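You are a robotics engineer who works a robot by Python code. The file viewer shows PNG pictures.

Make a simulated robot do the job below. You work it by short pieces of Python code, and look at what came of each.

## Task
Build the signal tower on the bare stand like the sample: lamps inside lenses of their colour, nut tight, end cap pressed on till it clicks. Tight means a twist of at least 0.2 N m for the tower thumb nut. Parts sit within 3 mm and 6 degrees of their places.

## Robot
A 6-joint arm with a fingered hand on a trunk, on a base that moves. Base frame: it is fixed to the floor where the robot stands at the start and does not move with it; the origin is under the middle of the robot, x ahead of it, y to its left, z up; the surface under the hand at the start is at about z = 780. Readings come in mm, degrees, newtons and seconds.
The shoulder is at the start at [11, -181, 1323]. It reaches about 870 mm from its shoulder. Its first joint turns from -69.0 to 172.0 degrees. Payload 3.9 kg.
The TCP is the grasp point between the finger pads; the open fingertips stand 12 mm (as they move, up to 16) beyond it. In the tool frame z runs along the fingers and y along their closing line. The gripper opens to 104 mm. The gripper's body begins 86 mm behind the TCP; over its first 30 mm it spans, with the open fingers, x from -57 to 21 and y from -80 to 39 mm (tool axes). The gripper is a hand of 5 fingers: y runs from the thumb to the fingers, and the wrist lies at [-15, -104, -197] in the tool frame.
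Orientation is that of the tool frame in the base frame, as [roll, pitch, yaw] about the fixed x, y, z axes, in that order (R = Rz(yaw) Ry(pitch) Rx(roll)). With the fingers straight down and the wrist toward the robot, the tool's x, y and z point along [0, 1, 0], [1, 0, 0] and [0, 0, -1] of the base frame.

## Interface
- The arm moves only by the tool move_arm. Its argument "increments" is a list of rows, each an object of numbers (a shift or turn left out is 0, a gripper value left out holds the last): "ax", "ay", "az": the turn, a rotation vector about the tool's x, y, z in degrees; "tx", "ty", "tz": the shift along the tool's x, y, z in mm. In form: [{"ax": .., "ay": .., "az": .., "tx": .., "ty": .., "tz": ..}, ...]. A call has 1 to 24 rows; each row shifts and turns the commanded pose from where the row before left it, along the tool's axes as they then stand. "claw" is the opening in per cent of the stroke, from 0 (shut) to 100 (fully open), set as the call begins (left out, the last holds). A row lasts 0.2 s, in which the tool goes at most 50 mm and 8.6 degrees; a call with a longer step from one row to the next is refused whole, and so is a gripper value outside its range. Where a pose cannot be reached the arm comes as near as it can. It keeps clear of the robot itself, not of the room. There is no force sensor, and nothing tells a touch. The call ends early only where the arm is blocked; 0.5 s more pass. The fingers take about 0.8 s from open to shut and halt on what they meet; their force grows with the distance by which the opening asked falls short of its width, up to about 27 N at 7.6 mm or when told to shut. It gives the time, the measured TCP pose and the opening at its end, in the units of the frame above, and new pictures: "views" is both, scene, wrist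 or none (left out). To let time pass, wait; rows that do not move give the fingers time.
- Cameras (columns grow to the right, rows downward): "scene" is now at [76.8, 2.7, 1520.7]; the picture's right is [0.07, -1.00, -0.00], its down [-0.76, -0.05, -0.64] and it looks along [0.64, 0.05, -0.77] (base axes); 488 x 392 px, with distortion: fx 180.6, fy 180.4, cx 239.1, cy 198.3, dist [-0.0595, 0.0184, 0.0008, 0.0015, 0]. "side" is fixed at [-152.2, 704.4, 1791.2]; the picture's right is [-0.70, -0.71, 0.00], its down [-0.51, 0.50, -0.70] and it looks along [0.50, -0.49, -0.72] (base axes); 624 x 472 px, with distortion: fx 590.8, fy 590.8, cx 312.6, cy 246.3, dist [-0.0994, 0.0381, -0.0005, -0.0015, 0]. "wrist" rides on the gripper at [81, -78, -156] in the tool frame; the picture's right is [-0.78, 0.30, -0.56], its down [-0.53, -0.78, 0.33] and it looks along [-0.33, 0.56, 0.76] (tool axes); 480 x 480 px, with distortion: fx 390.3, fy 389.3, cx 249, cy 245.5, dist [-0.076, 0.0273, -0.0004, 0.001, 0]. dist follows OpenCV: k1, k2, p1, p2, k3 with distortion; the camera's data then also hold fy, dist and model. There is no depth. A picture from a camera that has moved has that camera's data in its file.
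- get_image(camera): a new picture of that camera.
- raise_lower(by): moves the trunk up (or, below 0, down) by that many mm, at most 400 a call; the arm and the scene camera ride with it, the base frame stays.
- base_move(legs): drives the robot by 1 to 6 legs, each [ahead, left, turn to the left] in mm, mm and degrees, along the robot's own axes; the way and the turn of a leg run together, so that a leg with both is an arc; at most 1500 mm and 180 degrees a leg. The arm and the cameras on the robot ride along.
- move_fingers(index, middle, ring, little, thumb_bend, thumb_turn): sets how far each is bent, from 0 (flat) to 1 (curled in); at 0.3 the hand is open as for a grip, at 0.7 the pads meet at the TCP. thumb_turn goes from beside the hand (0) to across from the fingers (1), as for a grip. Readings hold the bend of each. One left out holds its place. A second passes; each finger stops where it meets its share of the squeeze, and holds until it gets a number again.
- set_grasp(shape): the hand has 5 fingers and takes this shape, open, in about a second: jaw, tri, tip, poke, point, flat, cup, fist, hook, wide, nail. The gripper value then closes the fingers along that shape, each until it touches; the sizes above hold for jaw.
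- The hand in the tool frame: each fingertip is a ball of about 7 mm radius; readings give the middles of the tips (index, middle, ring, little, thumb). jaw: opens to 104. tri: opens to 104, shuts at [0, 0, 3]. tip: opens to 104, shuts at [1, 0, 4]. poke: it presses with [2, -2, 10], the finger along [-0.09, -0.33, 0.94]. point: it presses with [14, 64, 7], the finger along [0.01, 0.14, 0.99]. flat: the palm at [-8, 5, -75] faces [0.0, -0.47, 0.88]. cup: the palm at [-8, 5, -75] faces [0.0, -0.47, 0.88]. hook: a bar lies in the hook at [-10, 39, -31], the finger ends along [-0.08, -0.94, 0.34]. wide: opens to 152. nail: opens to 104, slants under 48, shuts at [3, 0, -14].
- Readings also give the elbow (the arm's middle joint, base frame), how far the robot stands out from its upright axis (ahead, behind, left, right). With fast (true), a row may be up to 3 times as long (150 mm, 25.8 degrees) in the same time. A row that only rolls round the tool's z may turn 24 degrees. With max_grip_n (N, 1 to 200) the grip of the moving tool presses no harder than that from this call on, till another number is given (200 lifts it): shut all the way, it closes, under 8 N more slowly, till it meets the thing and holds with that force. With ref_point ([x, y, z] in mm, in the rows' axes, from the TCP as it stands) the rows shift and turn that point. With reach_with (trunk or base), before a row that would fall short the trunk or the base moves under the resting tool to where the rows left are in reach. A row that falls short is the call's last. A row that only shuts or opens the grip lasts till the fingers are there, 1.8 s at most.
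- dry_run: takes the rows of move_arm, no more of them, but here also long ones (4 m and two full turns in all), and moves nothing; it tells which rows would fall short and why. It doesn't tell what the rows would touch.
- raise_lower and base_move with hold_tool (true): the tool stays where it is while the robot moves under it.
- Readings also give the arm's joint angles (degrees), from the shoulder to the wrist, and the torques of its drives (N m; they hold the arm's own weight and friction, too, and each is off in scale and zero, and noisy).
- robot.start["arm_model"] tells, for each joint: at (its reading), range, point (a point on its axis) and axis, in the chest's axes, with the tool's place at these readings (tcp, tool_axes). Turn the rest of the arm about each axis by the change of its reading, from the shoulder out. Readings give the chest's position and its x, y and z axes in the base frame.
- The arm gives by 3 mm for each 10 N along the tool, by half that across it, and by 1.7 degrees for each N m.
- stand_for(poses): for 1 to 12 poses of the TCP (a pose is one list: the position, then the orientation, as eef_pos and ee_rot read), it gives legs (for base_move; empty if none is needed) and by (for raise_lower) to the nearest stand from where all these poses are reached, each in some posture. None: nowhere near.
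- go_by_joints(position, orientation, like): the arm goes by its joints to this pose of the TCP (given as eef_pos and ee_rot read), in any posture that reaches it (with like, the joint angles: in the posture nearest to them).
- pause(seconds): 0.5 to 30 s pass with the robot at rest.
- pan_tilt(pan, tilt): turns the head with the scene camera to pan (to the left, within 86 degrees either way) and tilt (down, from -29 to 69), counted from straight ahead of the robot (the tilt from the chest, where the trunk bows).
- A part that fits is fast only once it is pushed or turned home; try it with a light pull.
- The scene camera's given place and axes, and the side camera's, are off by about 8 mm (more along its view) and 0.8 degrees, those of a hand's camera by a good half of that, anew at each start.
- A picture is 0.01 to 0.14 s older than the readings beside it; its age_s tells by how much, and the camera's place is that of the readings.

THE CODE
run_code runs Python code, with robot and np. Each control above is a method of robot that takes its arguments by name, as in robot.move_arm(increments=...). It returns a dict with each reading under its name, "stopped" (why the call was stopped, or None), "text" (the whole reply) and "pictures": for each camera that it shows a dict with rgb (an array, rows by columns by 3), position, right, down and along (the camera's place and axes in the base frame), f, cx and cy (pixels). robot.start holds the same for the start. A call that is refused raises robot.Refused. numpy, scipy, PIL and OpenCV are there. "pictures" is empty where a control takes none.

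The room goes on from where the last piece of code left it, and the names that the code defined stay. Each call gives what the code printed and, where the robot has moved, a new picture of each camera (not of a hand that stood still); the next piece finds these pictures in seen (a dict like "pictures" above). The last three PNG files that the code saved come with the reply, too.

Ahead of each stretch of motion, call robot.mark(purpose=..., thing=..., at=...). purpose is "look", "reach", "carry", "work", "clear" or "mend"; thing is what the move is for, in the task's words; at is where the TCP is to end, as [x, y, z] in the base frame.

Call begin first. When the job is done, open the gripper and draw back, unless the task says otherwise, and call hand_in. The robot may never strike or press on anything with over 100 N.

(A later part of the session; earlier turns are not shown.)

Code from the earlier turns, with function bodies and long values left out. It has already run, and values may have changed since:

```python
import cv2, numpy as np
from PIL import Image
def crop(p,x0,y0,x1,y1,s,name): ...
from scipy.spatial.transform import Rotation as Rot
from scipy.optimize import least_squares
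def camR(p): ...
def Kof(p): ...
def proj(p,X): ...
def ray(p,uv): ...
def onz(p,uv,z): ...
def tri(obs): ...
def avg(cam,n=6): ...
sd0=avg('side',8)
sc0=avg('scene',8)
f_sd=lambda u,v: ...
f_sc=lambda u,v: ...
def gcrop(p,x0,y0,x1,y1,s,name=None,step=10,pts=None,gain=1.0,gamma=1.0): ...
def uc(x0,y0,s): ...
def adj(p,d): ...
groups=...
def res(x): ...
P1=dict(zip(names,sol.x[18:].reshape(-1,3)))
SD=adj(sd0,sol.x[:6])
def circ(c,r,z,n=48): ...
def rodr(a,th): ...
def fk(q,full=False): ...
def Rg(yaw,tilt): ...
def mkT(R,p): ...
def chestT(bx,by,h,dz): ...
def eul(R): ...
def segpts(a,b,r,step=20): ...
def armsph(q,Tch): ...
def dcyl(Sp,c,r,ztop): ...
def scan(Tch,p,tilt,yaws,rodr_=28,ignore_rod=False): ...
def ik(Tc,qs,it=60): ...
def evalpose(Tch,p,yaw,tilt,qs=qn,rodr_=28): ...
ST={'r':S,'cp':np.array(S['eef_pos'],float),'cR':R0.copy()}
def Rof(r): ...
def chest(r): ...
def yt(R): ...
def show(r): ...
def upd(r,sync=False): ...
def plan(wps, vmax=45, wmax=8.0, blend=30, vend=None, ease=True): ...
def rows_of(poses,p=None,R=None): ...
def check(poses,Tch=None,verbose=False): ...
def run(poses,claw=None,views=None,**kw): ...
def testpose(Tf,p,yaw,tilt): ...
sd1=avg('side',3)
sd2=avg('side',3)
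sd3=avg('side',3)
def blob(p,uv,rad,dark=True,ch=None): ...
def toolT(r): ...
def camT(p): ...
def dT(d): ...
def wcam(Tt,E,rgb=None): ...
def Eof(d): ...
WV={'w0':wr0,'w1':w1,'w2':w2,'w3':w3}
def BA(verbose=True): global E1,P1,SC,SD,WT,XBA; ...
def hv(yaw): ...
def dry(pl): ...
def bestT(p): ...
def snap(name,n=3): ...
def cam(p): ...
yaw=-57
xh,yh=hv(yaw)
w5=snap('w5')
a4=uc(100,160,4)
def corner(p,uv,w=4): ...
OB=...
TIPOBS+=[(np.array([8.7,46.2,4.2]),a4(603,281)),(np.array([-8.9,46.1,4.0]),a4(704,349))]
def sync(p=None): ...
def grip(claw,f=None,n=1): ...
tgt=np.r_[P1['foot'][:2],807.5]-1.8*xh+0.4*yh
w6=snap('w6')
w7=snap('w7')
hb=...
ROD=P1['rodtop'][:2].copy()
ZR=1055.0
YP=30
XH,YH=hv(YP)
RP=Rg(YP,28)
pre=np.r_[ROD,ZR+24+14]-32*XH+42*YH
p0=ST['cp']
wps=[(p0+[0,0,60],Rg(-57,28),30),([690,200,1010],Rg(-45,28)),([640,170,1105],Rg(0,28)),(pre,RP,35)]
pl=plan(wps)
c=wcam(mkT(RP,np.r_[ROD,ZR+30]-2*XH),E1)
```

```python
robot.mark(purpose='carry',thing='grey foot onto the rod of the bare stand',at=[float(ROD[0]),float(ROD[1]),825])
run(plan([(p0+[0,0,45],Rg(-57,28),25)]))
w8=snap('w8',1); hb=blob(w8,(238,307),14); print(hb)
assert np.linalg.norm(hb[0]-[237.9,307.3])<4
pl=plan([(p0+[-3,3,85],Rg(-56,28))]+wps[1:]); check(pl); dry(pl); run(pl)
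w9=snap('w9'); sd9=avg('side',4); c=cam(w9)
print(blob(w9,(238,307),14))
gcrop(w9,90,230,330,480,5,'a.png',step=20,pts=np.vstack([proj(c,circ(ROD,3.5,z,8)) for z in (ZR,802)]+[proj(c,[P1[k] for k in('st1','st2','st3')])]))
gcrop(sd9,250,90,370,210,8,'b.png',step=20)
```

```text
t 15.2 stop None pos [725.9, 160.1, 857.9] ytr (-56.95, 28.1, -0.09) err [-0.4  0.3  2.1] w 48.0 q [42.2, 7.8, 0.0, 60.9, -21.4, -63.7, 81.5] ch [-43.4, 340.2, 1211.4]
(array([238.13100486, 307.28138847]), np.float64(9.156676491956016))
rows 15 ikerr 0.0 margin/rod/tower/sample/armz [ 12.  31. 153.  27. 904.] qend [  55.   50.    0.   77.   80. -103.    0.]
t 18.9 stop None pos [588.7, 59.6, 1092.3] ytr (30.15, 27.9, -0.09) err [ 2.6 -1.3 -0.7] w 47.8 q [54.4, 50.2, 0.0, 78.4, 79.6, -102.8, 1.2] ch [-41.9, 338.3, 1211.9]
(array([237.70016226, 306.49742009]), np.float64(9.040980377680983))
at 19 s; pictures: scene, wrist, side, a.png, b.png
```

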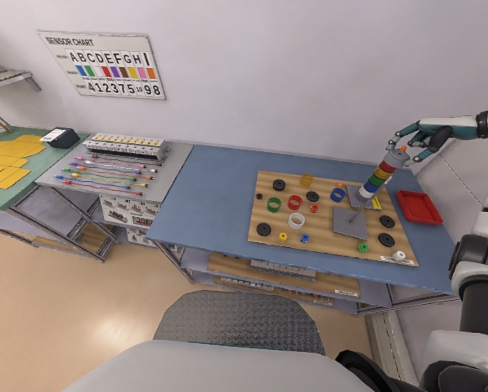

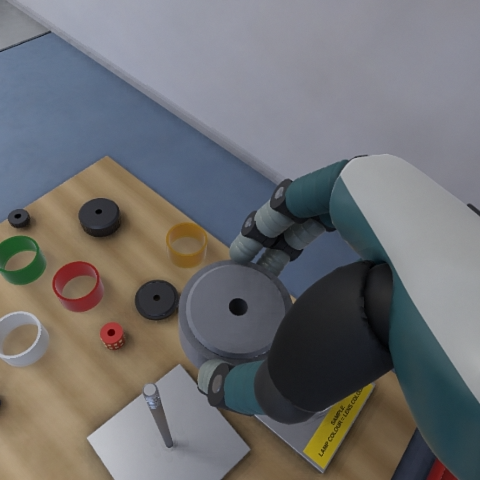

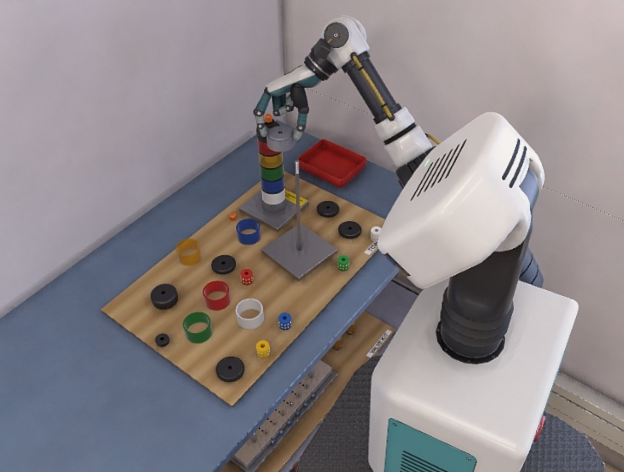

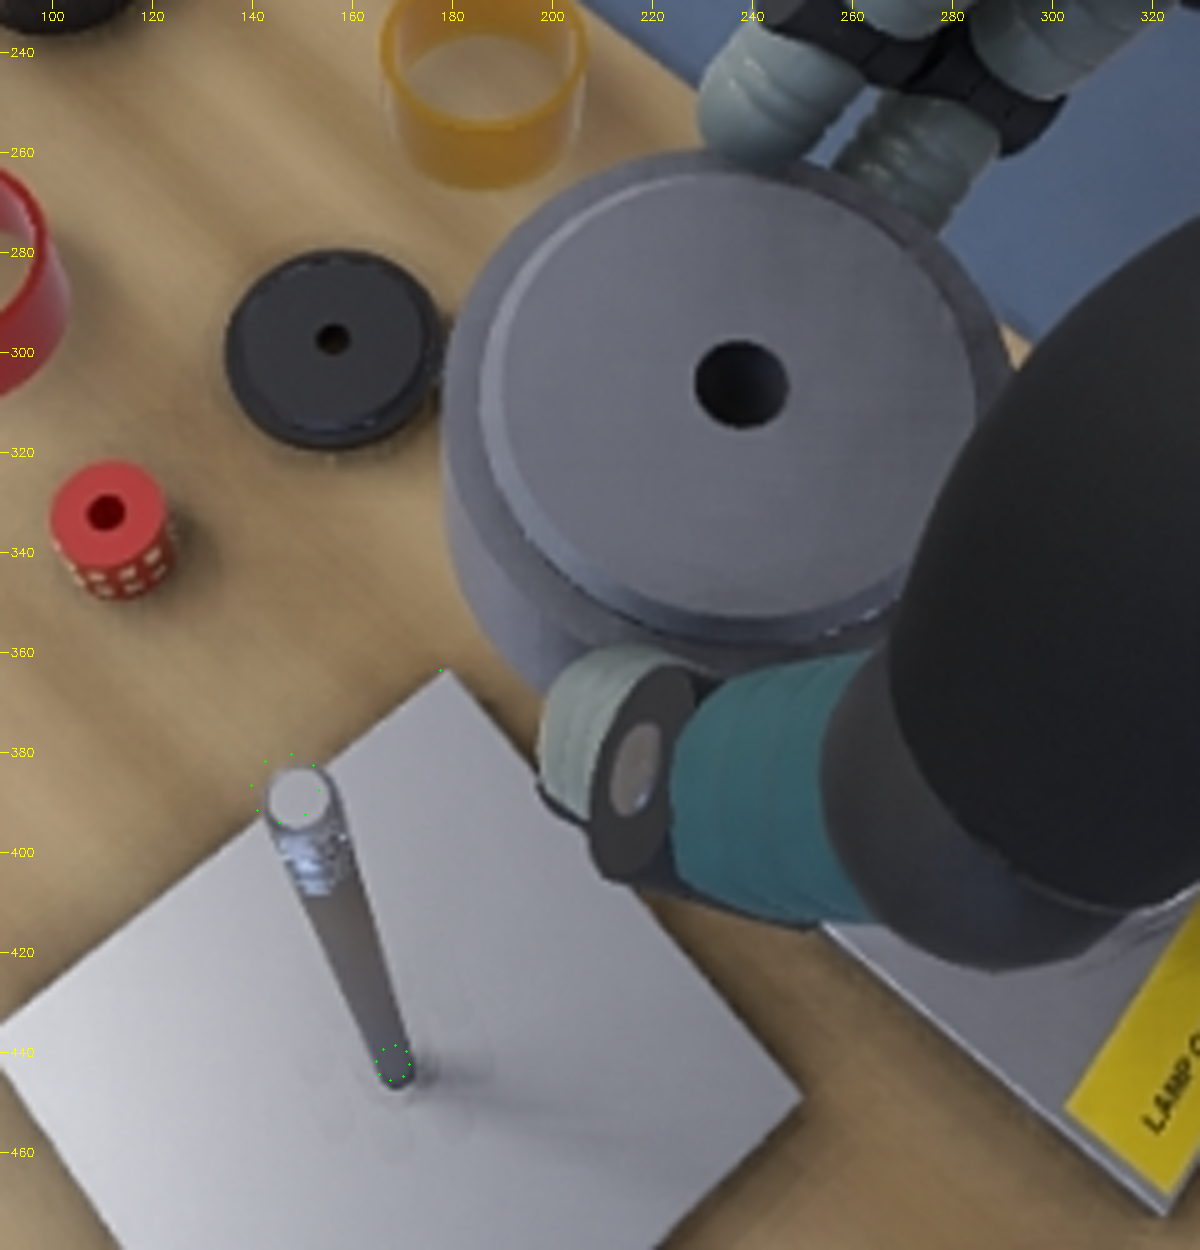

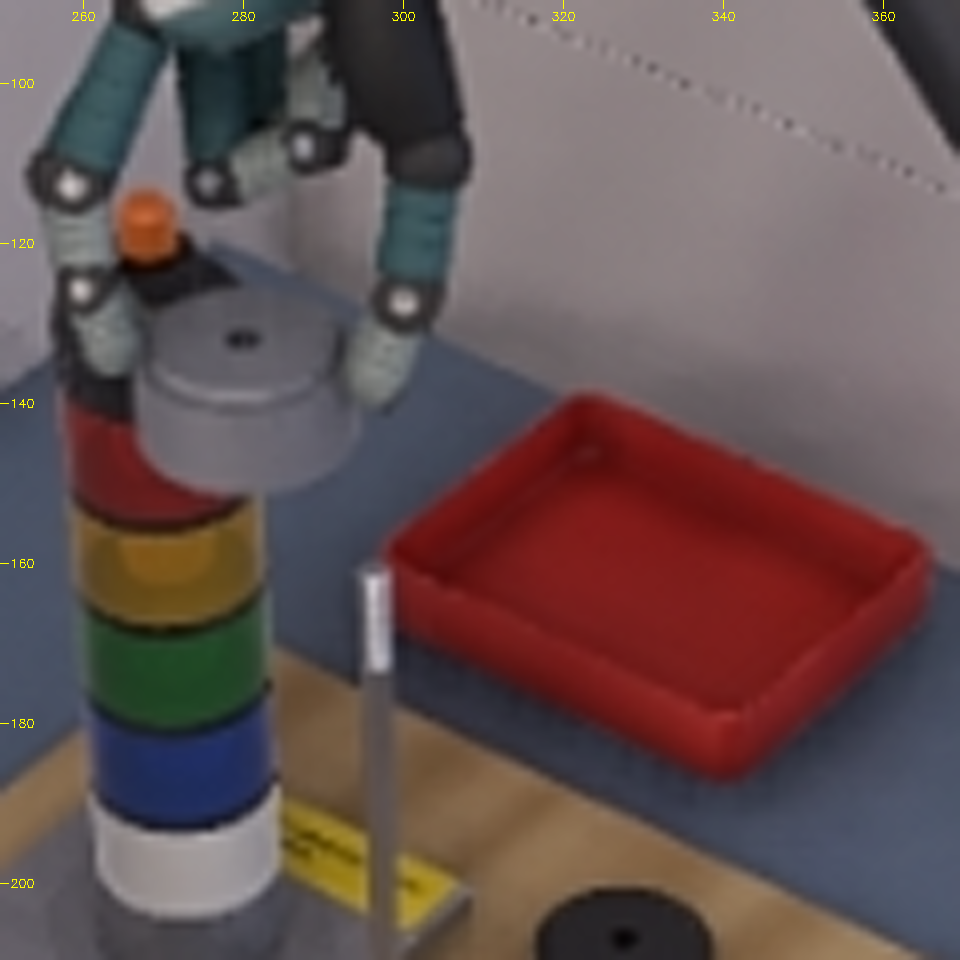

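```python
from scipy.ndimage import map_coordinates
def edges(img,uv,nrm,rng=3.0,sig=0.6,minG=3,sign=0):
    ts=np.arange(-rng,rng+.01,0.25); tg=np.c_[-nrm[:,1],nrm[:,0]]; prof=0
    for o in(-0.7,0,0.7):
        Q=uv[:,None,:]+ts[None,:,None]*nrm[:,None,:]+o*tg[:,None,:]
        prof=prof+np.stack([map_coordinates(img[...,k],[Q[...,1],Q[...,0]],order=1,mode='nearest') for k in range(3)],-1)/3
    d=(prof[:,4:]-prof[:,:-4]); g=np.linalg.norm(d,axis=2); tm=ts[2:-2]
    if sign: g=g*(np.sign(d.sum(2))==sign)
    out=np.full(len(uv),np.nan); G=g.max(1)
    for i in range(len(uv)):
        j=(g[i]*np.exp(-0.5*(tm/(rng*1.2))**2)).argmax()
        while 0<j<len(tm)-1 and max(g[i,j-1],g[i,j+1])>g[i,j]: j+=1 if g[i,j+1]>g[i,j-1] else -1
        if j==0 or j==len(tm)-1 or g[i,j]<minG: continue
        a,b=max(0,j-3),min(len(tm),j+4); w=np.clip(g[i,a:b]-0.6*g[i,j],0,None); out[i]=(w*tm[a:b]).sum()/w.sum()
    return out,G
def ring(c,ax,r,h,ang):
    ax=ax/np.linalg.norm(ax); u=np.cross([0,1,0],ax); u/=np.linalg.norm(u); v=np.cross(ax,u); a=np.radians(ang)
    return c+h*ax+r*(np.outer(np.cos(a),u)+np.outer(np.sin(a),v))
def fitrings(c,model,x0,sig0,rngs=(4,2.5,2),mask=None,minG=4):
    # model(x) -> list of point arrays (open curves in 3D)
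    img=cv2.GaussianBlur(c['rgb'].astype(np.float32),(0,0),0.5); x=np.array(x0,float); x0=x.copy(); sig0=np.array(sig0,float)
    for rng in rngs:
        UV=[];N=[]
        for L in model(x):
            u=proj(c,L); t=np.gradient(u,axis=0); t/=np.linalg.norm(t,axis=1,keepdims=True); UV.append(u); N.append(np.c_[t[:,1],-t[:,0]])
        UV=np.vstack(UV);N=np.vstack(N); d,G=edges(img,UV,N,rng,minG=minG); ok=~np.isnan(d)&(UV>1).all(1)&(UV[:,0]<img.shape[1]-2)&(UV[:,1]<img.shape[0]-2)
        if mask is not None: ok&=~mask[np.clip(UV[:,1].round().astype(int),0,mask.shape[0]-1),np.clip(UV[:,0].round().astype(int),0,mask.shape[1]-1)]
        Tg=UV+d[:,None]*N
        f=lambda x:np.r_[(((proj(c,np.vstack(model(x)))-Tg)*N).sum(1))[ok]/0.3,(x-x0)/sig0]
        s=least_squares(f,x,loss='cauchy',f_scale=1.5,x_scale=np.minimum(sig0,1)); x=s.x
    r=s.fun[:ok.sum()]*0.3; sd=np.sqrt(np.diag(np.linalg.pinv(s.jac.T@s.jac)))
    return x,dict(sd=sd,n=int(ok.sum()),med=float(np.median(np.abs(r))),pts=Tg[ok],fit=proj(c,np.vstack(model(x))))
UP=np.array([0,0,1.]); A360=np.arange(0,360,6.)
def fitcirc(c,ctr,r,ang=A360,rs=1.0,**kw):
    x,i=fitrings(c,lambda x:[ring(np.r_[x[:2],ctr[2]],UP,x[2],0,ang)],[ctr[0],ctr[1],r],[5,5,rs],**kw); return x,i
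c=cam(w9); WV['w9']=w9; a5=uc(90,230,5); new=[]
for k,r in [('d1',4.5),('lampR',4.5),('top',4.5),('nut',4.2)]:
    x,i=fitcirc(c,P1[k],r,rngs=(3,2,2)); uv=proj(c,[*x[:2],P1[k][2]])[0]; print(k,x.round(2),(x[:2]-P1[k][:2]).round(1),i['n'],round(i['med'],2)); new.append((k,'w9',tuple(uv)))
for k in ('lensY','lensR','lensG','lensW'):
    x,i=fitcirc(c,P1[k],28,rngs=(2,1.5,1.5)); print(k,x.round(2),(x[:2]-P1[k][:2]).round(1),i['n'],round(i['med'],2))
for k,uv in [('st1',a5(446,669)),('st4',a5(803,1098)),('st2',(87,439)),('bc1',(106,156)),('sp3',a5(1163,1213))]:
    q=corner(w9,uv,3); print(k,uv,q); new.append((k,'w9',tuple(q)))
uv=a5(299,799); X=onz(c,uv,ZR); x,i=fitcirc(c,X,3.2,rngs=(1.5,1.5)); print('rodtop',x,i['n'],i['med']); new.append(('rodtop','w9',tuple(proj(c,[*x[:2],ZR])[0])))
new.append(('rodbase','w9',a5(395,1067)))
OB+=new; OB.append(('st4','sc',f_sc(797,481))); groups[4].append('st4')
BA()
gcrop(w9,130,370,190,460,12,'a.png',pts=i['pts']); gcrop(w9,0,140,220,400,5,'b.png',step=20,gamma=.6,pts=[o[2] for o in new])
```

```text
d1 [625.28 214.43   4.16] [-0.4 -2. ] 60 0.04
lampR [554.81 204.79   4.25] [-0.1 -2.3] 60 0.06
top [636.97 366.51   4.19] [-0.4 -2.2] 60 0.04
nut [547.83 435.04   4.05] [-0.2 -1.8] 60 0.07
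lensY [704.09 252.4   28.3 ] [ 0.6 -1.3] 47 0.1
lensR [557.8  286.85  28.04] [-1.2 -0.7] 52 0.09
lensG [518.49 367.06  28.27] [-2.1  0.3] 31 0.07
lensW [470.26 269.04  28.09] [-1.3 -0.1] 41 0.07
st1 (178.8, 363.4) [179.9713  362.76883]
st4 (250.2, 449.2) [252.00261 448.04044]
st2 (87, 439) [ 84.51229 437.38586]
bc1 (106, 156) [106.4305  155.25159]
sp3 (322.2, 472.2) [322.2 472.2]
rodtop [534.19202363  65.96925937   2.96007033] 60 0.1071128758901574
cost 51.7 n 168
[[ 1.800e-01 -2.060e+00 -1.334e+01  9.000e-02 -2.000e-02 -1.600e-01]
 [-4.600e-01 -8.660e+00  8.090e+00 -3.000e-01 -2.600e-01 -4.200e-01]
 [-3.690e+00 -3.120e+00  2.340e+00 -3.400e-01 -3.100e-01  1.500e-01]
 [-1.000e-02 -2.900e-01  1.000e-02 -3.000e-02 -1.000e-02  3.000e-02]
 [ 6.000e-02  6.000e-02  8.000e-02  4.000e-02 -0.000e+00 -8.000e-02]
 [ 7.000e-02  1.300e-01  5.000e-02  0.000e+00 -1.000e-02 -3.000e-02]
 [-5.000e-02 -3.500e-01 -3.000e-02 -6.000e-02  3.000e-02  1.000e-01]
 [ 5.000e-02  3.000e-01 -6.000e-02  3.000e-02 -0.000e+00  3.000e-02]
 [ 6.000e-02  5.000e-02  1.800e-01 -0.000e+00 -1.000e-02 -4.000e-02]]
E sd [0.73 0.7  0.85 0.08 0.08 0.08]
bc1 [716.  481.7 787. ] [0.9 0.8 1.3]; bc2 [342.5 425.4 787. ] [1.1 1.1 1.3]; bc3 [ 431.6 -167.7  787. ] [1.2 1.5 1.3]; bc4 [ 805.3 -110.8  787. ] [0.7 0.7 1.3]; cap [733.8 100.9 800.9] [1.2 1.9 3.4]; d1 [626.5 215.2 798.9] [0.7 0.7 1.4]; d2 [590.7 -84.6 798.9] [1.3 1.3 1.4]; d3 [502.1 -68.8 798.9] [1.2 1.3 1.4]; d4 [403.  379.7 798.9] [1.1 1.  1.4]; foot [727.6 161.4 816.6] [0.8 0.7 1.8]; lampB [408.9 229.  813. ] [1.  1.  1.2]; lampG [435.3  26.  813. ] [1.1 1.2 1.3]; lampR [555.8 205.8 813. ] [0.6 0.6 1.2]; lampW [444.5 -96.4 813. ] [1.1 1.3 1.3]; lampY [388.6 306.6 813. ] [1.1 1.  1.2]; lensB [658.7 113.2 818.2] [1.4 1.1 1.6]; lensG [521.5 365.8 818.2] [1.3 1.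  1.6]; lensR [559.9 286.7 818.2] [1.3 1.  1.6]; lensW [472.5 268.3 818.2] [1.2 1.  1.6]; lensY [704.2 252.8 818.2] [0.8 0.6 1.6]; nut [549.  435.8 803.2] [0.9 0.9 1.5]; rodbase [534.9  66.7 801.5] [0.6 0.6 1.2]; rodtop [ 534.9   66.7 1053.5] [0.6 0.6 1.3]; samplecap [ 688.5    6.7 1059.2] [1.7 2.5 2.2]; sp1 [740.6  75.2 801.5] [0.6 0.7 1.2]; sp3 [638.2 -65.2 801.5] [0.6 0.6 1.2]; st1 [596.9 127.8 801.5] [0.7 0.7 1.2]; st2 [472.8 128.1 801.6] [0.6 0.6 1.1]; st3 [474.1   5.5 801.5] [1.1 1.2 1.2]; st4 [598.2   3.9 801.5] [0.7 0.6 1.2]; tabFR [ 982.1 -269.6  779.1] [1.1 1.  1.6]; tabNR [ 391.8 -351.4  779.1] [1.5 2.4 1.6]; top [638.3 367.8 813.7] [0.7 0.6 1.4]; tr1 [ 769.2 -155.6  811.1] [1.4 0.9 1.8]; tr2 [ 784.9 -267.   811.1] [1.5 1.1 1.8]; tr3 [ 645.7 -286.6  811.1] [1.3 1.3 1.8]; tr4 [ 628.6 -175.1  811.1] [1.  0.9 1.8]; 
res tr3 w0 [-1.9  0.7]
res tr3 sc [-0.4 -1.3]
res tr4 w0 [-1.2 -0.4]
res tr4 sc [ 1.3 -1. ]
res tr3 w1 [ 0.  -1.5]
res st2 w9 [1.1 0.1]
tips [array([0.5, 1.2]), array([ 1. , -1.4]), array([1.4, 1.4]), array([ 0.5, -0.3]), array([-0.4, -0.2])]
at 19 s; pictures: a.png, b.png
```

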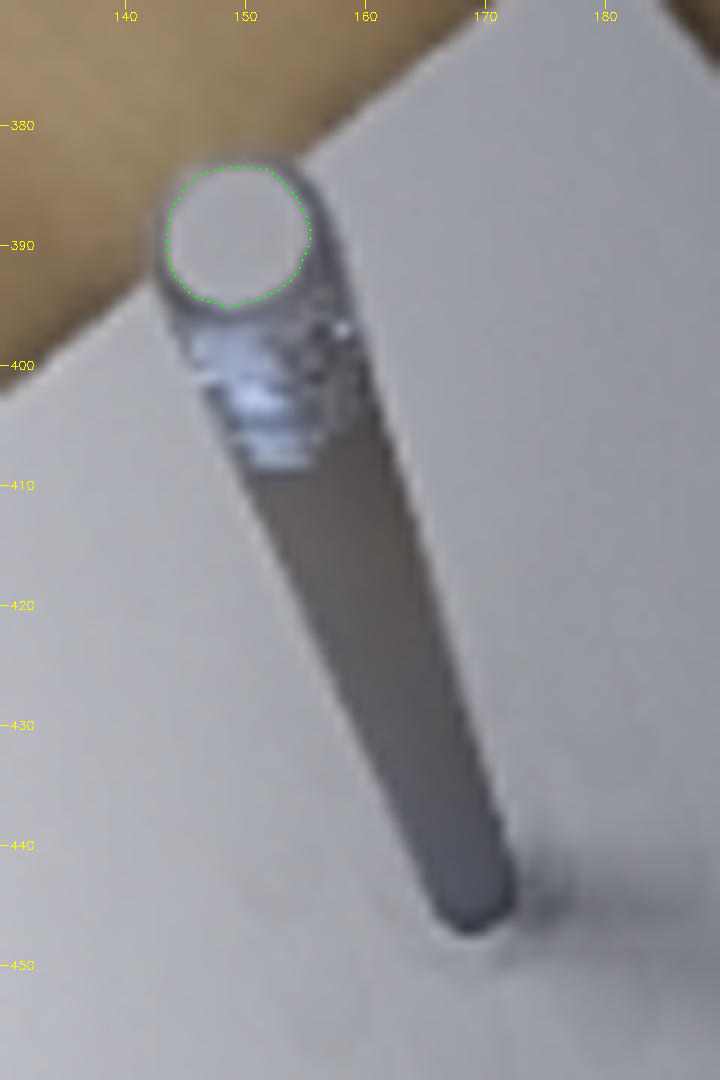

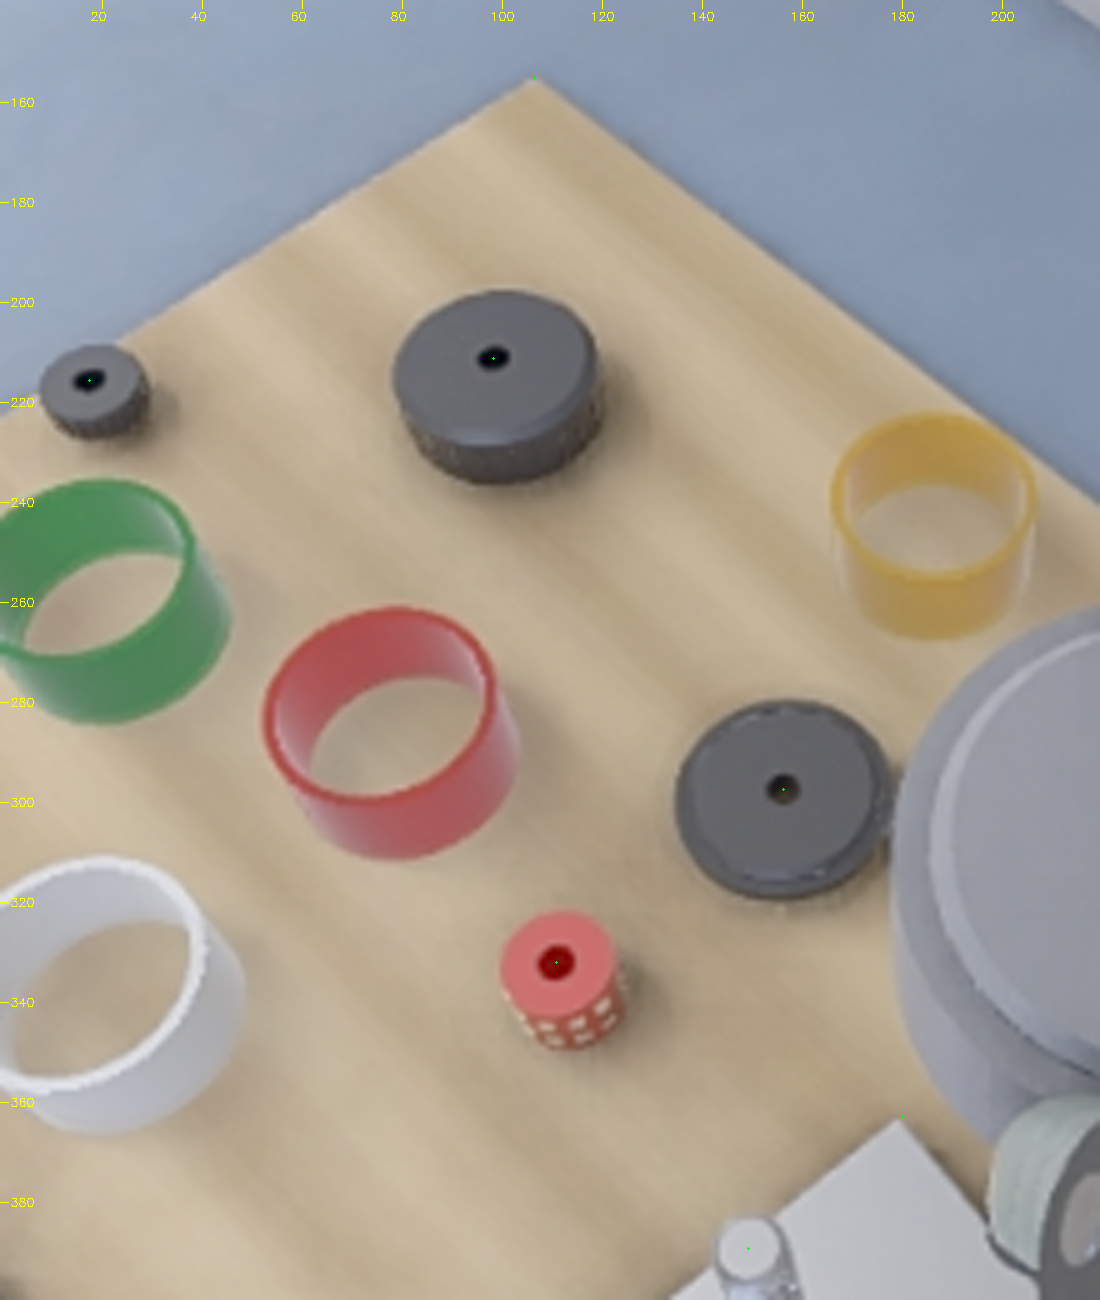

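```python
# replace the biased corner picks by hand-picked ones
OB=[o for o in OB if not(o[1]=='w9' and o[0] in('st1','st2','st4'))]+[('st1','w9',(179.0,363.3)),('st4','w9',(250.3,449.1)),('st2','w9',(86.8,438.6))]
BA(False); ROD=P1['rodtop'][:2].copy(); ZR=P1['rodtop'][2]; print(P1['rodtop'],P1['foot'],P1['bc1'])
def tcam(p): # camera in the level hand frame (x_h, y, up) at 28 deg tilt
    t=p.get('tilt',28); a=np.radians(t); Rl=np.array([[np.cos(a),0,np.sin(a)],[0,1,0],[np.sin(a),0,-np.cos(a)]])
    return Rl
def angs(c,ctr,a0,a1,step=5):
    # angles (for ring()) of the arc between picture directions a0..a1 (deg, 0 = right, 90 = down)
    A=np.arange(0,360,1.); u=proj(c,ring(np.array(ctr,float),UP,20,0,A))-proj(c,ctr); d=np.degrees(np.arctan2(u[:,1],u[:,0]))%360
    out=[A[np.abs((d-a+180)%360-180).argmin()] for a in np.arange(a0,a1+.1,step)]
    return np.degrees(np.unwrap(np.radians(out)))
def footmodel(c,ctr,arcs):
    As=[angs(c,ctr,*a) for a in arcs]
    def m(x):
        ax=np.array([np.tan(np.radians(x[3])),np.tan(np.radians(x[4])),1]); C=x[:3]
        return [ring(C,ax,x[5],0,A360),ring(C,ax,x[6],0,As[0]),ring(C,ax,x[7],-x[8],As[1]),ring(C,ax,x[7],-x[9],As[2])]
    return m
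c=cam(w6); ctr=onz(c,(239.4,305.1),816.3)
m=footmodel(c,ctr,[(75,320),(60,330),(100,140)])
xf,i=fitrings(c,m,[*ctr,0,0,4.3,22.7,28,5,29],[3,3,.01,.01,.01,1,1,1,2,2],rngs=(2.5,2,1.5)); print(xf.round(2),i['n'],i['med'],i['sd'].round(2))
im1=gcrop(w6,170,245,305,385,5,pts=i['fit'],gamma=.7)
c=cam(w9); ctr=onz(c,(237.7,306.5),w9['T'][2,3]+4.7)
m=footmodel(c,ctr,[(70,320),(75,330),(125,150)])
x9,i=fitrings(c,m,[*ctr,0,0,*xf[5:]],[3,3,3,4,4,.1,.02,.02,.05,.05],rngs=(2.5,2,1.5)); print(x9.round(2),i['n'],i['med'],i['sd'].round(2))
im2=gcrop(w9,170,245,305,385,5,pts=i['fit'],gamma=.7); Image.fromarray(np.hstack([im1,im2])).save('a.png')
print('rel',x9[:3]-w9['T'][:3,3],'w7',816.3-w7['T'][2,3])
```

```text
cost 42.1 n 168
[[ 6.600e-01 -2.560e+00 -1.254e+01  1.100e-01  3.000e-02 -1.400e-01]
 [-1.100e-01 -8.720e+00  7.910e+00 -2.900e-01 -2.200e-01 -4.200e-01]
 [-3.740e+00 -2.670e+00  2.630e+00 -3.000e-01 -3.200e-01  1.400e-01]
 [-2.000e-02 -3.600e-01 -0.000e+00 -4.000e-02 -2.000e-02  2.000e-02]
 [ 8.000e-02  8.000e-02  7.000e-02  3.000e-02  0.000e+00 -8.000e-02]
 [ 5.000e-02  2.100e-01  2.000e-02  1.000e-02 -1.000e-02 -5.000e-02]
 [-8.000e-02 -2.600e-01 -3.000e-02 -4.000e-02  2.000e-02  8.000e-02]
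 [ 8.000e-02  2.200e-01  3.000e-02  4.000e-02 -0.000e+00  3.000e-02]
 [ 1.700e-01  4.000e-02  1.700e-01 -1.000e-02  1.000e-02 -1.000e-02]]
E sd [0.73 0.7  0.85 0.08 0.08 0.08]

res tr3 w0 [-1.9  0.7]
res tr3 sc [-0.3 -1.3]
res tr4 w0 [-1.2 -0.4]
res tr4 sc [ 1.3 -1. ]
res tr3 w1 [ 0.  -1.5]
res rodbase w2 [-1.   0.2]
tips [array([0.6, 1.3]), array([ 1.2, -1.2]), array([1.7, 1.6]), array([ 0.6, -0.2]), array([-0.3, -0. ])]
[ 535.0658521    66.89062614 1053.52090175] [727.89426428 161.21384239 815.93083862] [716.05989306 481.70589287 786.40668073]
[728.53 160.78 816.3    0.     0.     4.46  22.38  27.73   2.97  26.64] 158 0.08411969058434957 [0.02 0.02 0.01 0.01 0.01 0.02 0.03 0.03 0.08 0.27]
[ 5.85230e+02  6.09200e+01  1.09644e+03  9.70000e-01 -4.40000e-01
  4.44000e+00  2.23700e+01  2.77400e+01  2.98000e+00  2.66400e+01] 150 0.05881693186778805 [0.07 0.06 0.2  0.14 0.23 0.02 0.02 0.02 0.05 0.05]
rel [-2.51227313  1.14091533  4.50745978] w7 4.657354253978951
at 19 s; pictures: a.png
```

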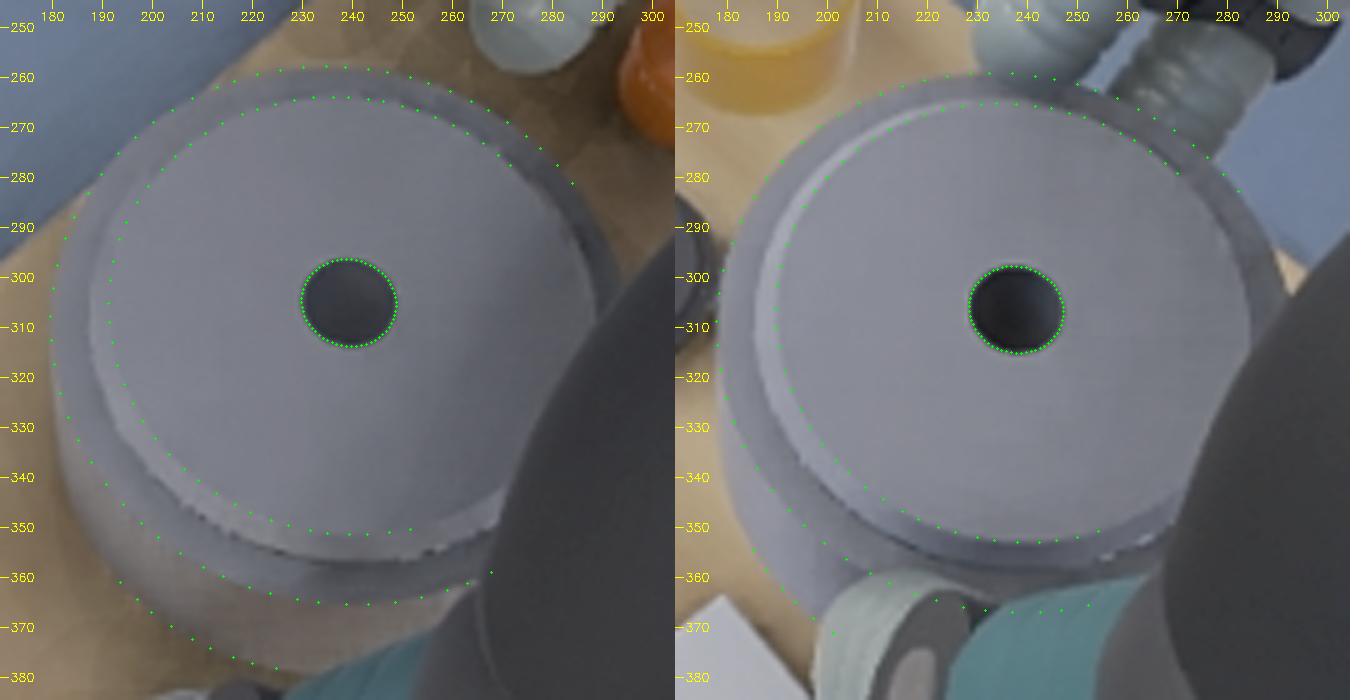

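```python
def seg(a,b,n=14,f0=.08,f1=.92): return np.linspace(np.array(a)+f0*(np.array(b)-a),np.array(a)+f1*(np.array(b)-a),n)
def handmask(part_r=66,ctr=(237,315)):
    m=np.zeros((480,480),np.uint8)
    cv2.fillPoly(m,[np.array([[222,255],[240,205],[285,170],[350,148],[400,148],[480,190],[480,480],[435,480],[385,378],[305,428],[275,432],[210,420],[188,392],[190,355],[230,330]],np.int32)],1)
    cv2.circle(m,ctr,part_r,1,-1); return m>0
c9=wcam(WT['w9'],E1,w9['rgb']); ZP=801.0; ZB=787.3
def plate(x,z=None):
    z=ZP if z is None else z; a=np.radians(x[3]); u=np.array([np.cos(a),np.sin(a),0])*x[2]; v=np.array([-np.sin(a),np.cos(a),0])*x[2]; C=np.array([x[0],x[1],z]); K=[C+u+v,C-u+v,C-u-v,C+u-v]
    return [seg(K[i],K[(i+1)%4],24) for i in range(4)]
xp,i=fitrings(c9,plate,[*ROD,61,0.3],[3,3,3,3],rngs=(3,2,1.5),mask=handmask()); print('plate',xp.round(2),i['n'],i['med'])
MAP={'plate':plate(xp)}
for k,r in [('d1',4.3),('lampR',4.3),('top',4.3),('nut',4.2)]:
    x,i=fitcirc(c9,P1[k],r,rngs=(2,1.5)); MAP[k]=[ring(np.r_[x[:2],P1[k][2]],UP,x[2],0,np.arange(0,360,15.))]; print(k,x.round(2))
for k in ('lensY','lensR','lensG','lensW'):
    x,i=fitcirc(c9,np.r_[P1[k][:2],ZB+32],28,rngs=(2,1.5,1.5)); print(k,x.round(2),i['n'])
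# board edges as seen from here
for nm,(a,b,f1) in {'be1':('bc1','bc2',.45),'be2':('bc1','bc4',.33)}.items():
    A,B=P1[a].copy(),P1[b].copy(); n=np.cross(B-A,UP); n/=np.linalg.norm(n)
    m=lambda x:[seg(A+x[0]*n,A+f1*(B-A)+x[1]*n,24,.03,1)]
    x,i=fitrings(c9,m,[0,0],[3,3],rngs=(2,1.5),mask=handmask()); MAP[nm]=m(x); print(nm,x.round(2),i['n'],i['med'])
def locate(p,keys=None,mask=None,T0=None,sp=.6,sr=.08):
    T0=p['T'] if T0 is None else T0; mask=handmask() if mask is None else mask
    curves=[L for k in MAP if keys is None or k in keys for L in MAP[k]]
    c0=wcam(T0,E1,p['rgb'])
    def m(x):
        M=T0@np.linalg.inv(T0@dT(x)); return [L@M[:3,:3].T+M[:3,3] for L in curves]
    x,i=fitrings(c0,m,np.zeros(6),[sp]*3+[sr]*3,rngs=(3,2,1.5),mask=mask); T=T0@dT(x)
    print('locate',x.round(2),'n',i['n'],'med %.2f'%i['med'],'sd',i['sd'][:3].round(2),'->',T[:3,3].round(2)); p['TL']=T; p['li']=i; return T
locate(w9); print(WT['w9'][:3,3])
FD=[4.5,22.6,28,3,27]
ctr=onz(c9,(237.7,306.5),w9['T'][2,3]+3); m=footmodel(c9,ctr,[(70,320),(75,330),(125,150)])
x9,i=fitrings(c9,m,[*ctr,0,0,*FD],[3,3,3,4,4,.1,.05,.01,.05,.05],rngs=(2.5,2,1.5)); print('foot',x9.round(2),i['n'],i['med'])
def scam(p): return dict(SD,rgb=p['rgb'])
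SR=np.array(SD['right']); SR[2]=0; SR/=np.linalg.norm(SR)
def silh(c,C,ax,r,h0,h1,n=12):
    d=C-c['position']; t=np.cross(ax,d); t/=np.linalg.norm(t); ax=ax/np.linalg.norm(ax)
    return [np.linspace(C+s*r*t+h0*ax,C+s*r*t+h1*ax,n) for s in(-1,1)]
cs=scam(sd9)
for z0,z1 in((1025,1050),(960,1015),(880,950)):
    x,i=fitrings(cs,lambda x:silh(cs,np.r_[ROD,0]+x[0]*SR+[0,0,z0],UP,x[1],0,z1-z0),[0,4],[3,1],rngs=(2,1.5)); print('rod in side',z0,x.round(2),i['n'],round(i['med'],2))
uv=blob(sd9,(280,132),4); print(uv,proj(cs,x9[:3]),proj(cs,[*ROD,ZR]))
ax=np.array([np.tan(np.radians(x9[3])),np.tan(np.radians(x9[4])),1])
gcrop(sd9,255,115,315,180,16,'a.png',gamma=.7,pts=proj(cs,np.vstack([ring(x9[:3],ax,r,h,A360) for r,h in((4.5,0),(28,-3),(28,-27))]+[circ(ROD,3,ZR,12)])))
```

```text
plate [ 5.3474e+02  6.6580e+01  6.1750e+01 -1.1000e-01] 47 0.0976861265589803
d1 [626.45 215.28   4.16]
lampR [555.99 205.71   4.25]
top [638.2  367.55   4.19]
nut [549.02 435.88   4.05]
lensY [704.65 252.49  28.19] 46
lensR [558.82 286.67  27.93] 52
lensG [519.69 366.61  28.11] 29
lensW [471.64 268.89  27.97] 40
be1 [1.07 0.76] 22 0.06209193898738741
be2 [-0.55 -0.86] 24 0.030420579116766242
locate [ 0.18  0.08  0.13 -0.    0.01 -0.  ] n 188 med 0.06 sd [0.25 0.22 0.21] -> [ 587.7    60.01 1091.9 ]
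[ 587.65442358   59.99875993 1091.85962996]
foot [ 5.85760e+02  6.15600e+01  1.09476e+03  9.40000e-01 -4.70000e-01
  4.49000e+00  2.25800e+01  2.80000e+01  3.01000e+00  2.70000e+01] 150 0.06037579184396799
rod in side 1025 [0.08 3.1 ] 24 0.04
rod in side 960 [-0.65  4.21] 23 0.24
rod in side 880 [-0.37  3.67] 23 0.2
(array([279.90325815, 131.87669173]), np.float64(1.9617991478706052)) [[280.53037544 132.42488281]] [[296.63786164 161.25185264]]
at 19 s; pictures: a.png
```

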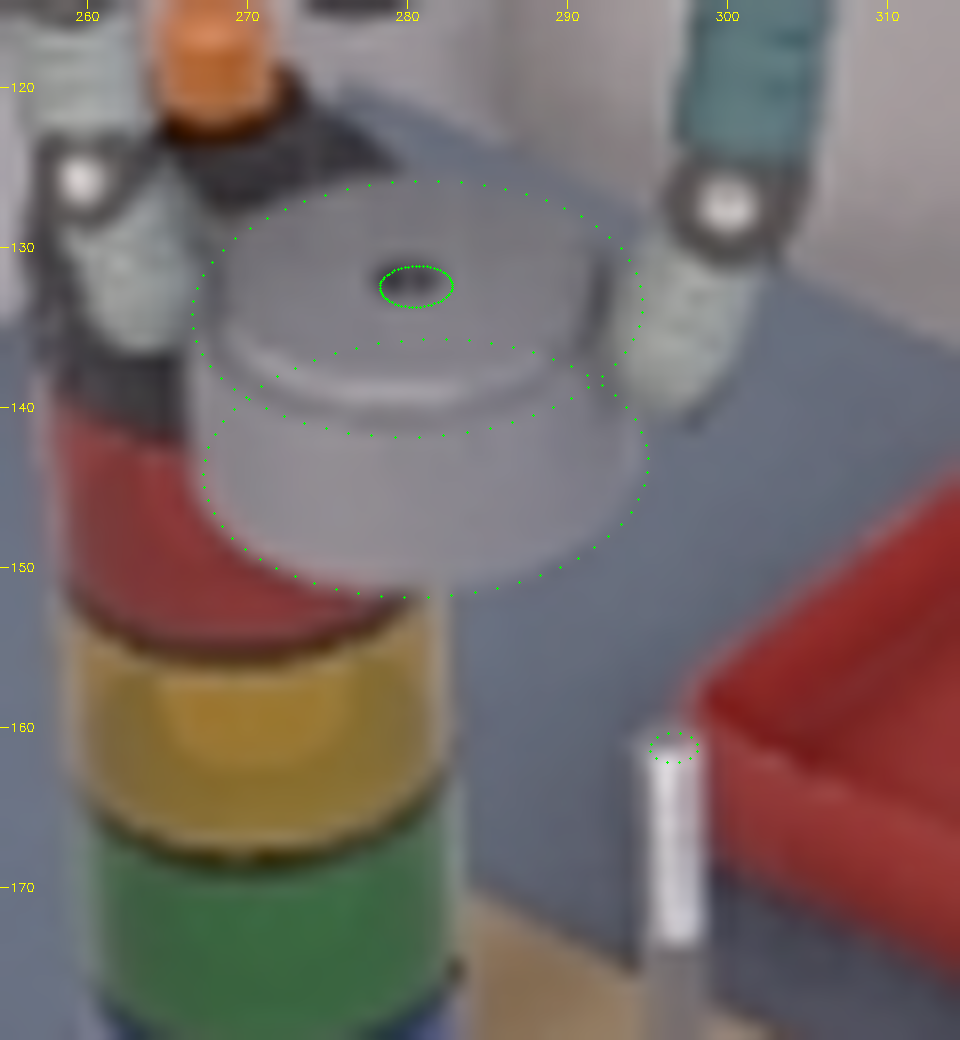

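```python
m_=np.mean([p['rgb'].astype(float) for p in (sd0,sd0,sd1,sd2,sd3,sd9)],0)
print(m_[155:178,291:303,1].round().astype(int))
a=gcrop(dict(rgb=m_.round().astype(np.uint8)),286,152,308,182,28,step=2)
b=gcrop(sc0,216,178,238,208,28,step=2)
Image.fromarray(np.hstack([a,b])).save('a.png')
print([o for o in OB if o[0]=='rodtop'])
```

```text
[[ 76  76  74  73  72  71  70  70  66  61  48  30]
 [ 76  74  73  71  71  70  68  65  58  41  26  22]
 [ 74  73  71  70  69  66  64  60  37  24  21  20]
 [ 72  71  70  68  66  63  61  51  20  16  17  18]
 [ 72  71  69  65  65  67  64  45  22  13  14  17]
 [ 72  70  68  65  86  96  90  62  35  24  15  13]
 [ 71  70  68  79 104 109 108  99  41  36  35  21]
 [ 70  69  65  74 120 180 159 123  42  32  35  38]
 [ 69  66  62  69 110 199 157 115  42  31  32  33]
 [ 68  65  61  66 101 186 148 116  44  30  31  30]
 [ 68  64  60  65  96 170 144 116  42  28  29  30]
 [ 68  64  60  61  94 177 152 118  42  26  28  28]
 [ 67  65  60  58  90 171 150 117  41  26  28  28]
 [ 68  66  60  59  93 172 160 130  48  29  29  28]
 [ 65  64  60  59  92 167 165 134  44  30  34  31]
 [ 65  65  61  59  89 171 171 138  50  36  39  37]
 [ 62  64  60  56  84 161 170 142  57  43  47  44]
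 [ 60  60  58  55  85 152 172 144  61  45  50  50]
 [ 56  57  56  53  88 124 150 118  59  48  50  50]
 [ 76  62  52  48  77  82  82  78  59  53  55  52]
 [ 87  87  73  55  76  81  78  77  63  56  57  56]
 [ 87  92  95  94  85  81  79  78  62  56  57  56]
 [ 89  93  96  99  86  80  79  78  65  56  55  55]]
[('rodtop', 'sd', (296.625, 161.125)), ('rodtop', 'sc', (226.71428571428572, 186.0)), ('rodtop', 'w9', (np.float64(149.24444577200302), np.float64(389.1230935645833)))]
at 19 s; pictures: a.png
```

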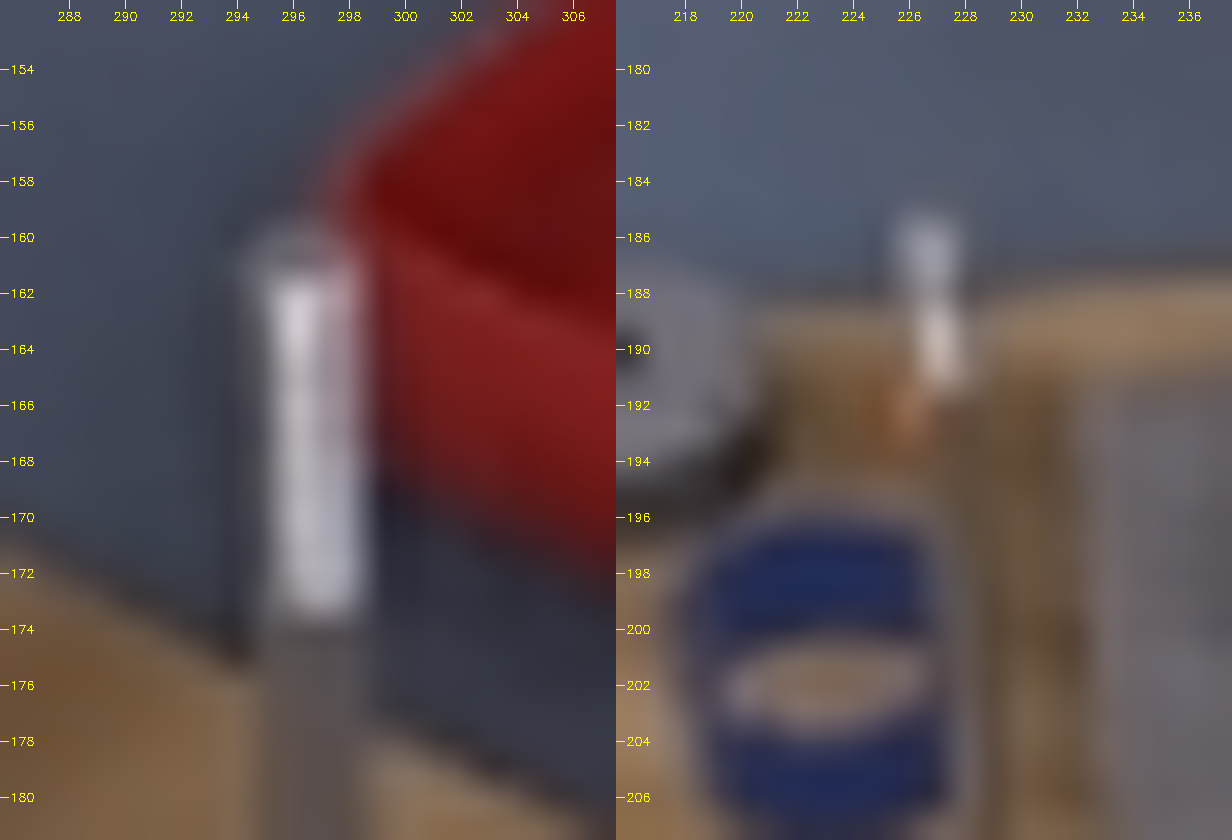

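```python
OB=[o for o in OB if not(o[0]=='rodtop' and o[1] in('sd','sc'))]+[('rodtop','sd',(296.35,160.5)),('rodtop','sc',(226.6,185.8)),('fh','sd',(279.9,131.88)),('fh','w9',(237.7,306.5))]
P1['fh']=x9[:3].copy(); BA(False); print(P1['rodtop'],P1['rodbase'],P1['fh'],P1['bc1'],WT['w9'][:3,3])
ROD=P1['rodtop'][:2].copy(); ZR=P1['rodtop'][2]
c9=wcam(WT['w9'],E1,w9['rgb']); cs=scam(sd9)
def remap():
    global xp
    xp,i=fitrings(c9,plate,[*ROD,61.7,0],[3,3,3,3],rngs=(3,2,1.5),mask=handmask()); print('plate',xp.round(2)); MAP['plate']=plate(xp)
    for k,r in [('d1',4.3),('lampR',4.3),('top',4.3),('nut',4.2)]:
        x,i=fitcirc(c9,P1[k],r,rngs=(2,1.5)); MAP[k]=[ring(np.r_[x[:2],P1[k][2]],UP,x[2],0,np.arange(0,360,15.))]
    for nm,(a,b,f1) in {'be1':('bc1','bc2',.45),'be2':('bc1','bc4',.33)}.items():
        A,B=P1[a].copy(),P1[b].copy(); n=np.cross(B-A,UP); n/=np.linalg.norm(n)
        m=lambda x:[seg(A+x[0]*n,A+f1*(B-A)+x[1]*n,24,.03,1)]
        x,i=fitrings(c9,m,[0,0],[3,3],rngs=(2,1.5),mask=handmask()); MAP[nm]=m(x)
remap()
ctr=onz(c9,(237.7,306.5),w9['T'][2,3]+3); m=footmodel(c9,ctr,[(70,320),(75,330),(125,150)])
x9,i=fitrings(c9,m,[*ctr,0,0,*FD],[3,3,3,4,4,.1,.05,.01,.05,.05],rngs=(2.5,2,1.5)); print('foot',x9.round(2))
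def axof(x): a=np.array([np.tan(np.radians(x[3])),np.tan(np.radians(x[4])),1]); return a/np.linalg.norm(a)
bot=x9[:3]-27*axof(x9); rel=bot-WT['w9'][:3,3]; print('rel',rel)
tgt=np.r_[ROD,ZR+5]-rel; print(tgt,ST['cp'])
pl=plan([(tgt+[0,0,4]+(ST['cp']-tgt)*[.15,.15,0],RP),(tgt,RP)],vmax=16,blend=4); run(pl)
w10=snap('w10'); sd10=avg('side',4); T=locate(w10); print(w10['T'][:3,3],T[:3,3]+rel-np.r_[ROD,ZR])
cs=scam(sd10); uv=blob(sd10,proj(cs,T[:3,3]+x9[:3]-WT['w9'][:3,3])[0],4); print(uv,proj(cs,T[:3,3]+x9[:3]-WT['w9'][:3,3]),proj(cs,[[*ROD,ZR+32],[*ROD,ZR]]))
gcrop(sd10,270,120,325,185,16,'a.png',gamma=.7); gcrop(w10,0,140,340,480,3,'b.png',pts=w10['li']['pts'],step=20)
```

```text
cost 43.9 n 169
[[-7.900e-01 -3.870e+00 -1.351e+01  1.600e-01 -6.000e-02 -1.300e-01]
 [-2.900e-01 -9.020e+00  7.480e+00 -2.700e-01 -2.400e-01 -4.200e-01]
 [-3.730e+00 -2.400e+00  2.610e+00 -2.700e-01 -3.300e-01  1.600e-01]
 [-1.000e-02 -3.600e-01  0.000e+00 -4.000e-02 -2.000e-02  1.000e-02]
 [ 1.000e-01  9.000e-02  8.000e-02  3.000e-02  0.000e+00 -8.000e-02]
 [ 3.000e-02  2.400e-01  4.000e-02  0.000e+00 -1.000e-02 -5.000e-02]
 [-1.000e-01 -2.500e-01 -3.000e-02 -5.000e-02  2.000e-02  8.000e-02]
 [ 7.000e-02  1.900e-01  2.000e-02  3.000e-02 -0.000e+00  3.000e-02]
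 [ 2.100e-01  1.100e-01  8.000e-02  1.000e-02  0.000e+00  0.000e+00]]
E sd [0.73 0.7  0.85 0.08 0.08 0.08]

res tr3 w0 [-1.9  0.8]
res tr3 sc [-0.3 -1.3]
res tr4 w0 [-1.2 -0.3]
res tr4 sc [ 1.3 -1. ]
res tr3 w1 [-0.  -1.5]
res rodbase w2 [-1.1  0.2]
tips [array([0.5, 1.5]), array([ 1.1, -1. ]), array([1.6, 1.8]), array([0.5, 0. ]), array([-0.4,  0.2])]
[ 535.22044639   66.76129497 1054.55417589] [535.14534965  66.7389925  800.34514772] [ 585.75150971   61.53712844 1095.39896061] [716.09348002 481.53503534 786.35791928] [ 587.72728881   60.02996445 1091.96538067]
plate [ 5.3481e+02  6.6520e+01  6.1760e+01 -1.1000e-01]
foot [ 5.86010e+02  6.16700e+01  1.09485e+03  9.70000e-01 -4.40000e-01
  4.49000e+00  2.25800e+01  2.80000e+01  3.01000e+00  2.70000e+01]
rel [ -2.17286412   1.84917545 -24.11532835]
[ 537.39331051   64.91211953 1083.66950425] [ 586.13581509   60.93569715 1093.        ]
t 20.1 stop None pos [538.6, 66.0, 1084.4] ytr (29.95, 27.9, -0.09) err [1.2 1.1 0.7] w 47.8 q [38.2, 64.0, 0.0, 93.8, 95.0, -90.4, 8.3] ch [-42.7, 337.0, 1211.4]
locate [-1.43 -0.08 -0.19  0.01  0.01  0.03] n 167 med 0.08 sd [0.29 0.21 0.22] -> [ 538.57   64.57 1084.43]
[ 537.9673792    65.78499435 1084.92292179] [ 1.18101734 -0.33719978  5.7576703 ]
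(array([295.51009122, 146.12004521]), np.float64(1.7922450189269674)) [[295.60886224 146.78033446]] [[295.99664506 147.56927048]
 [296.36136243 160.65776936]]
at 20 s; pictures: scene, wrist, side, a.png, b.png
```

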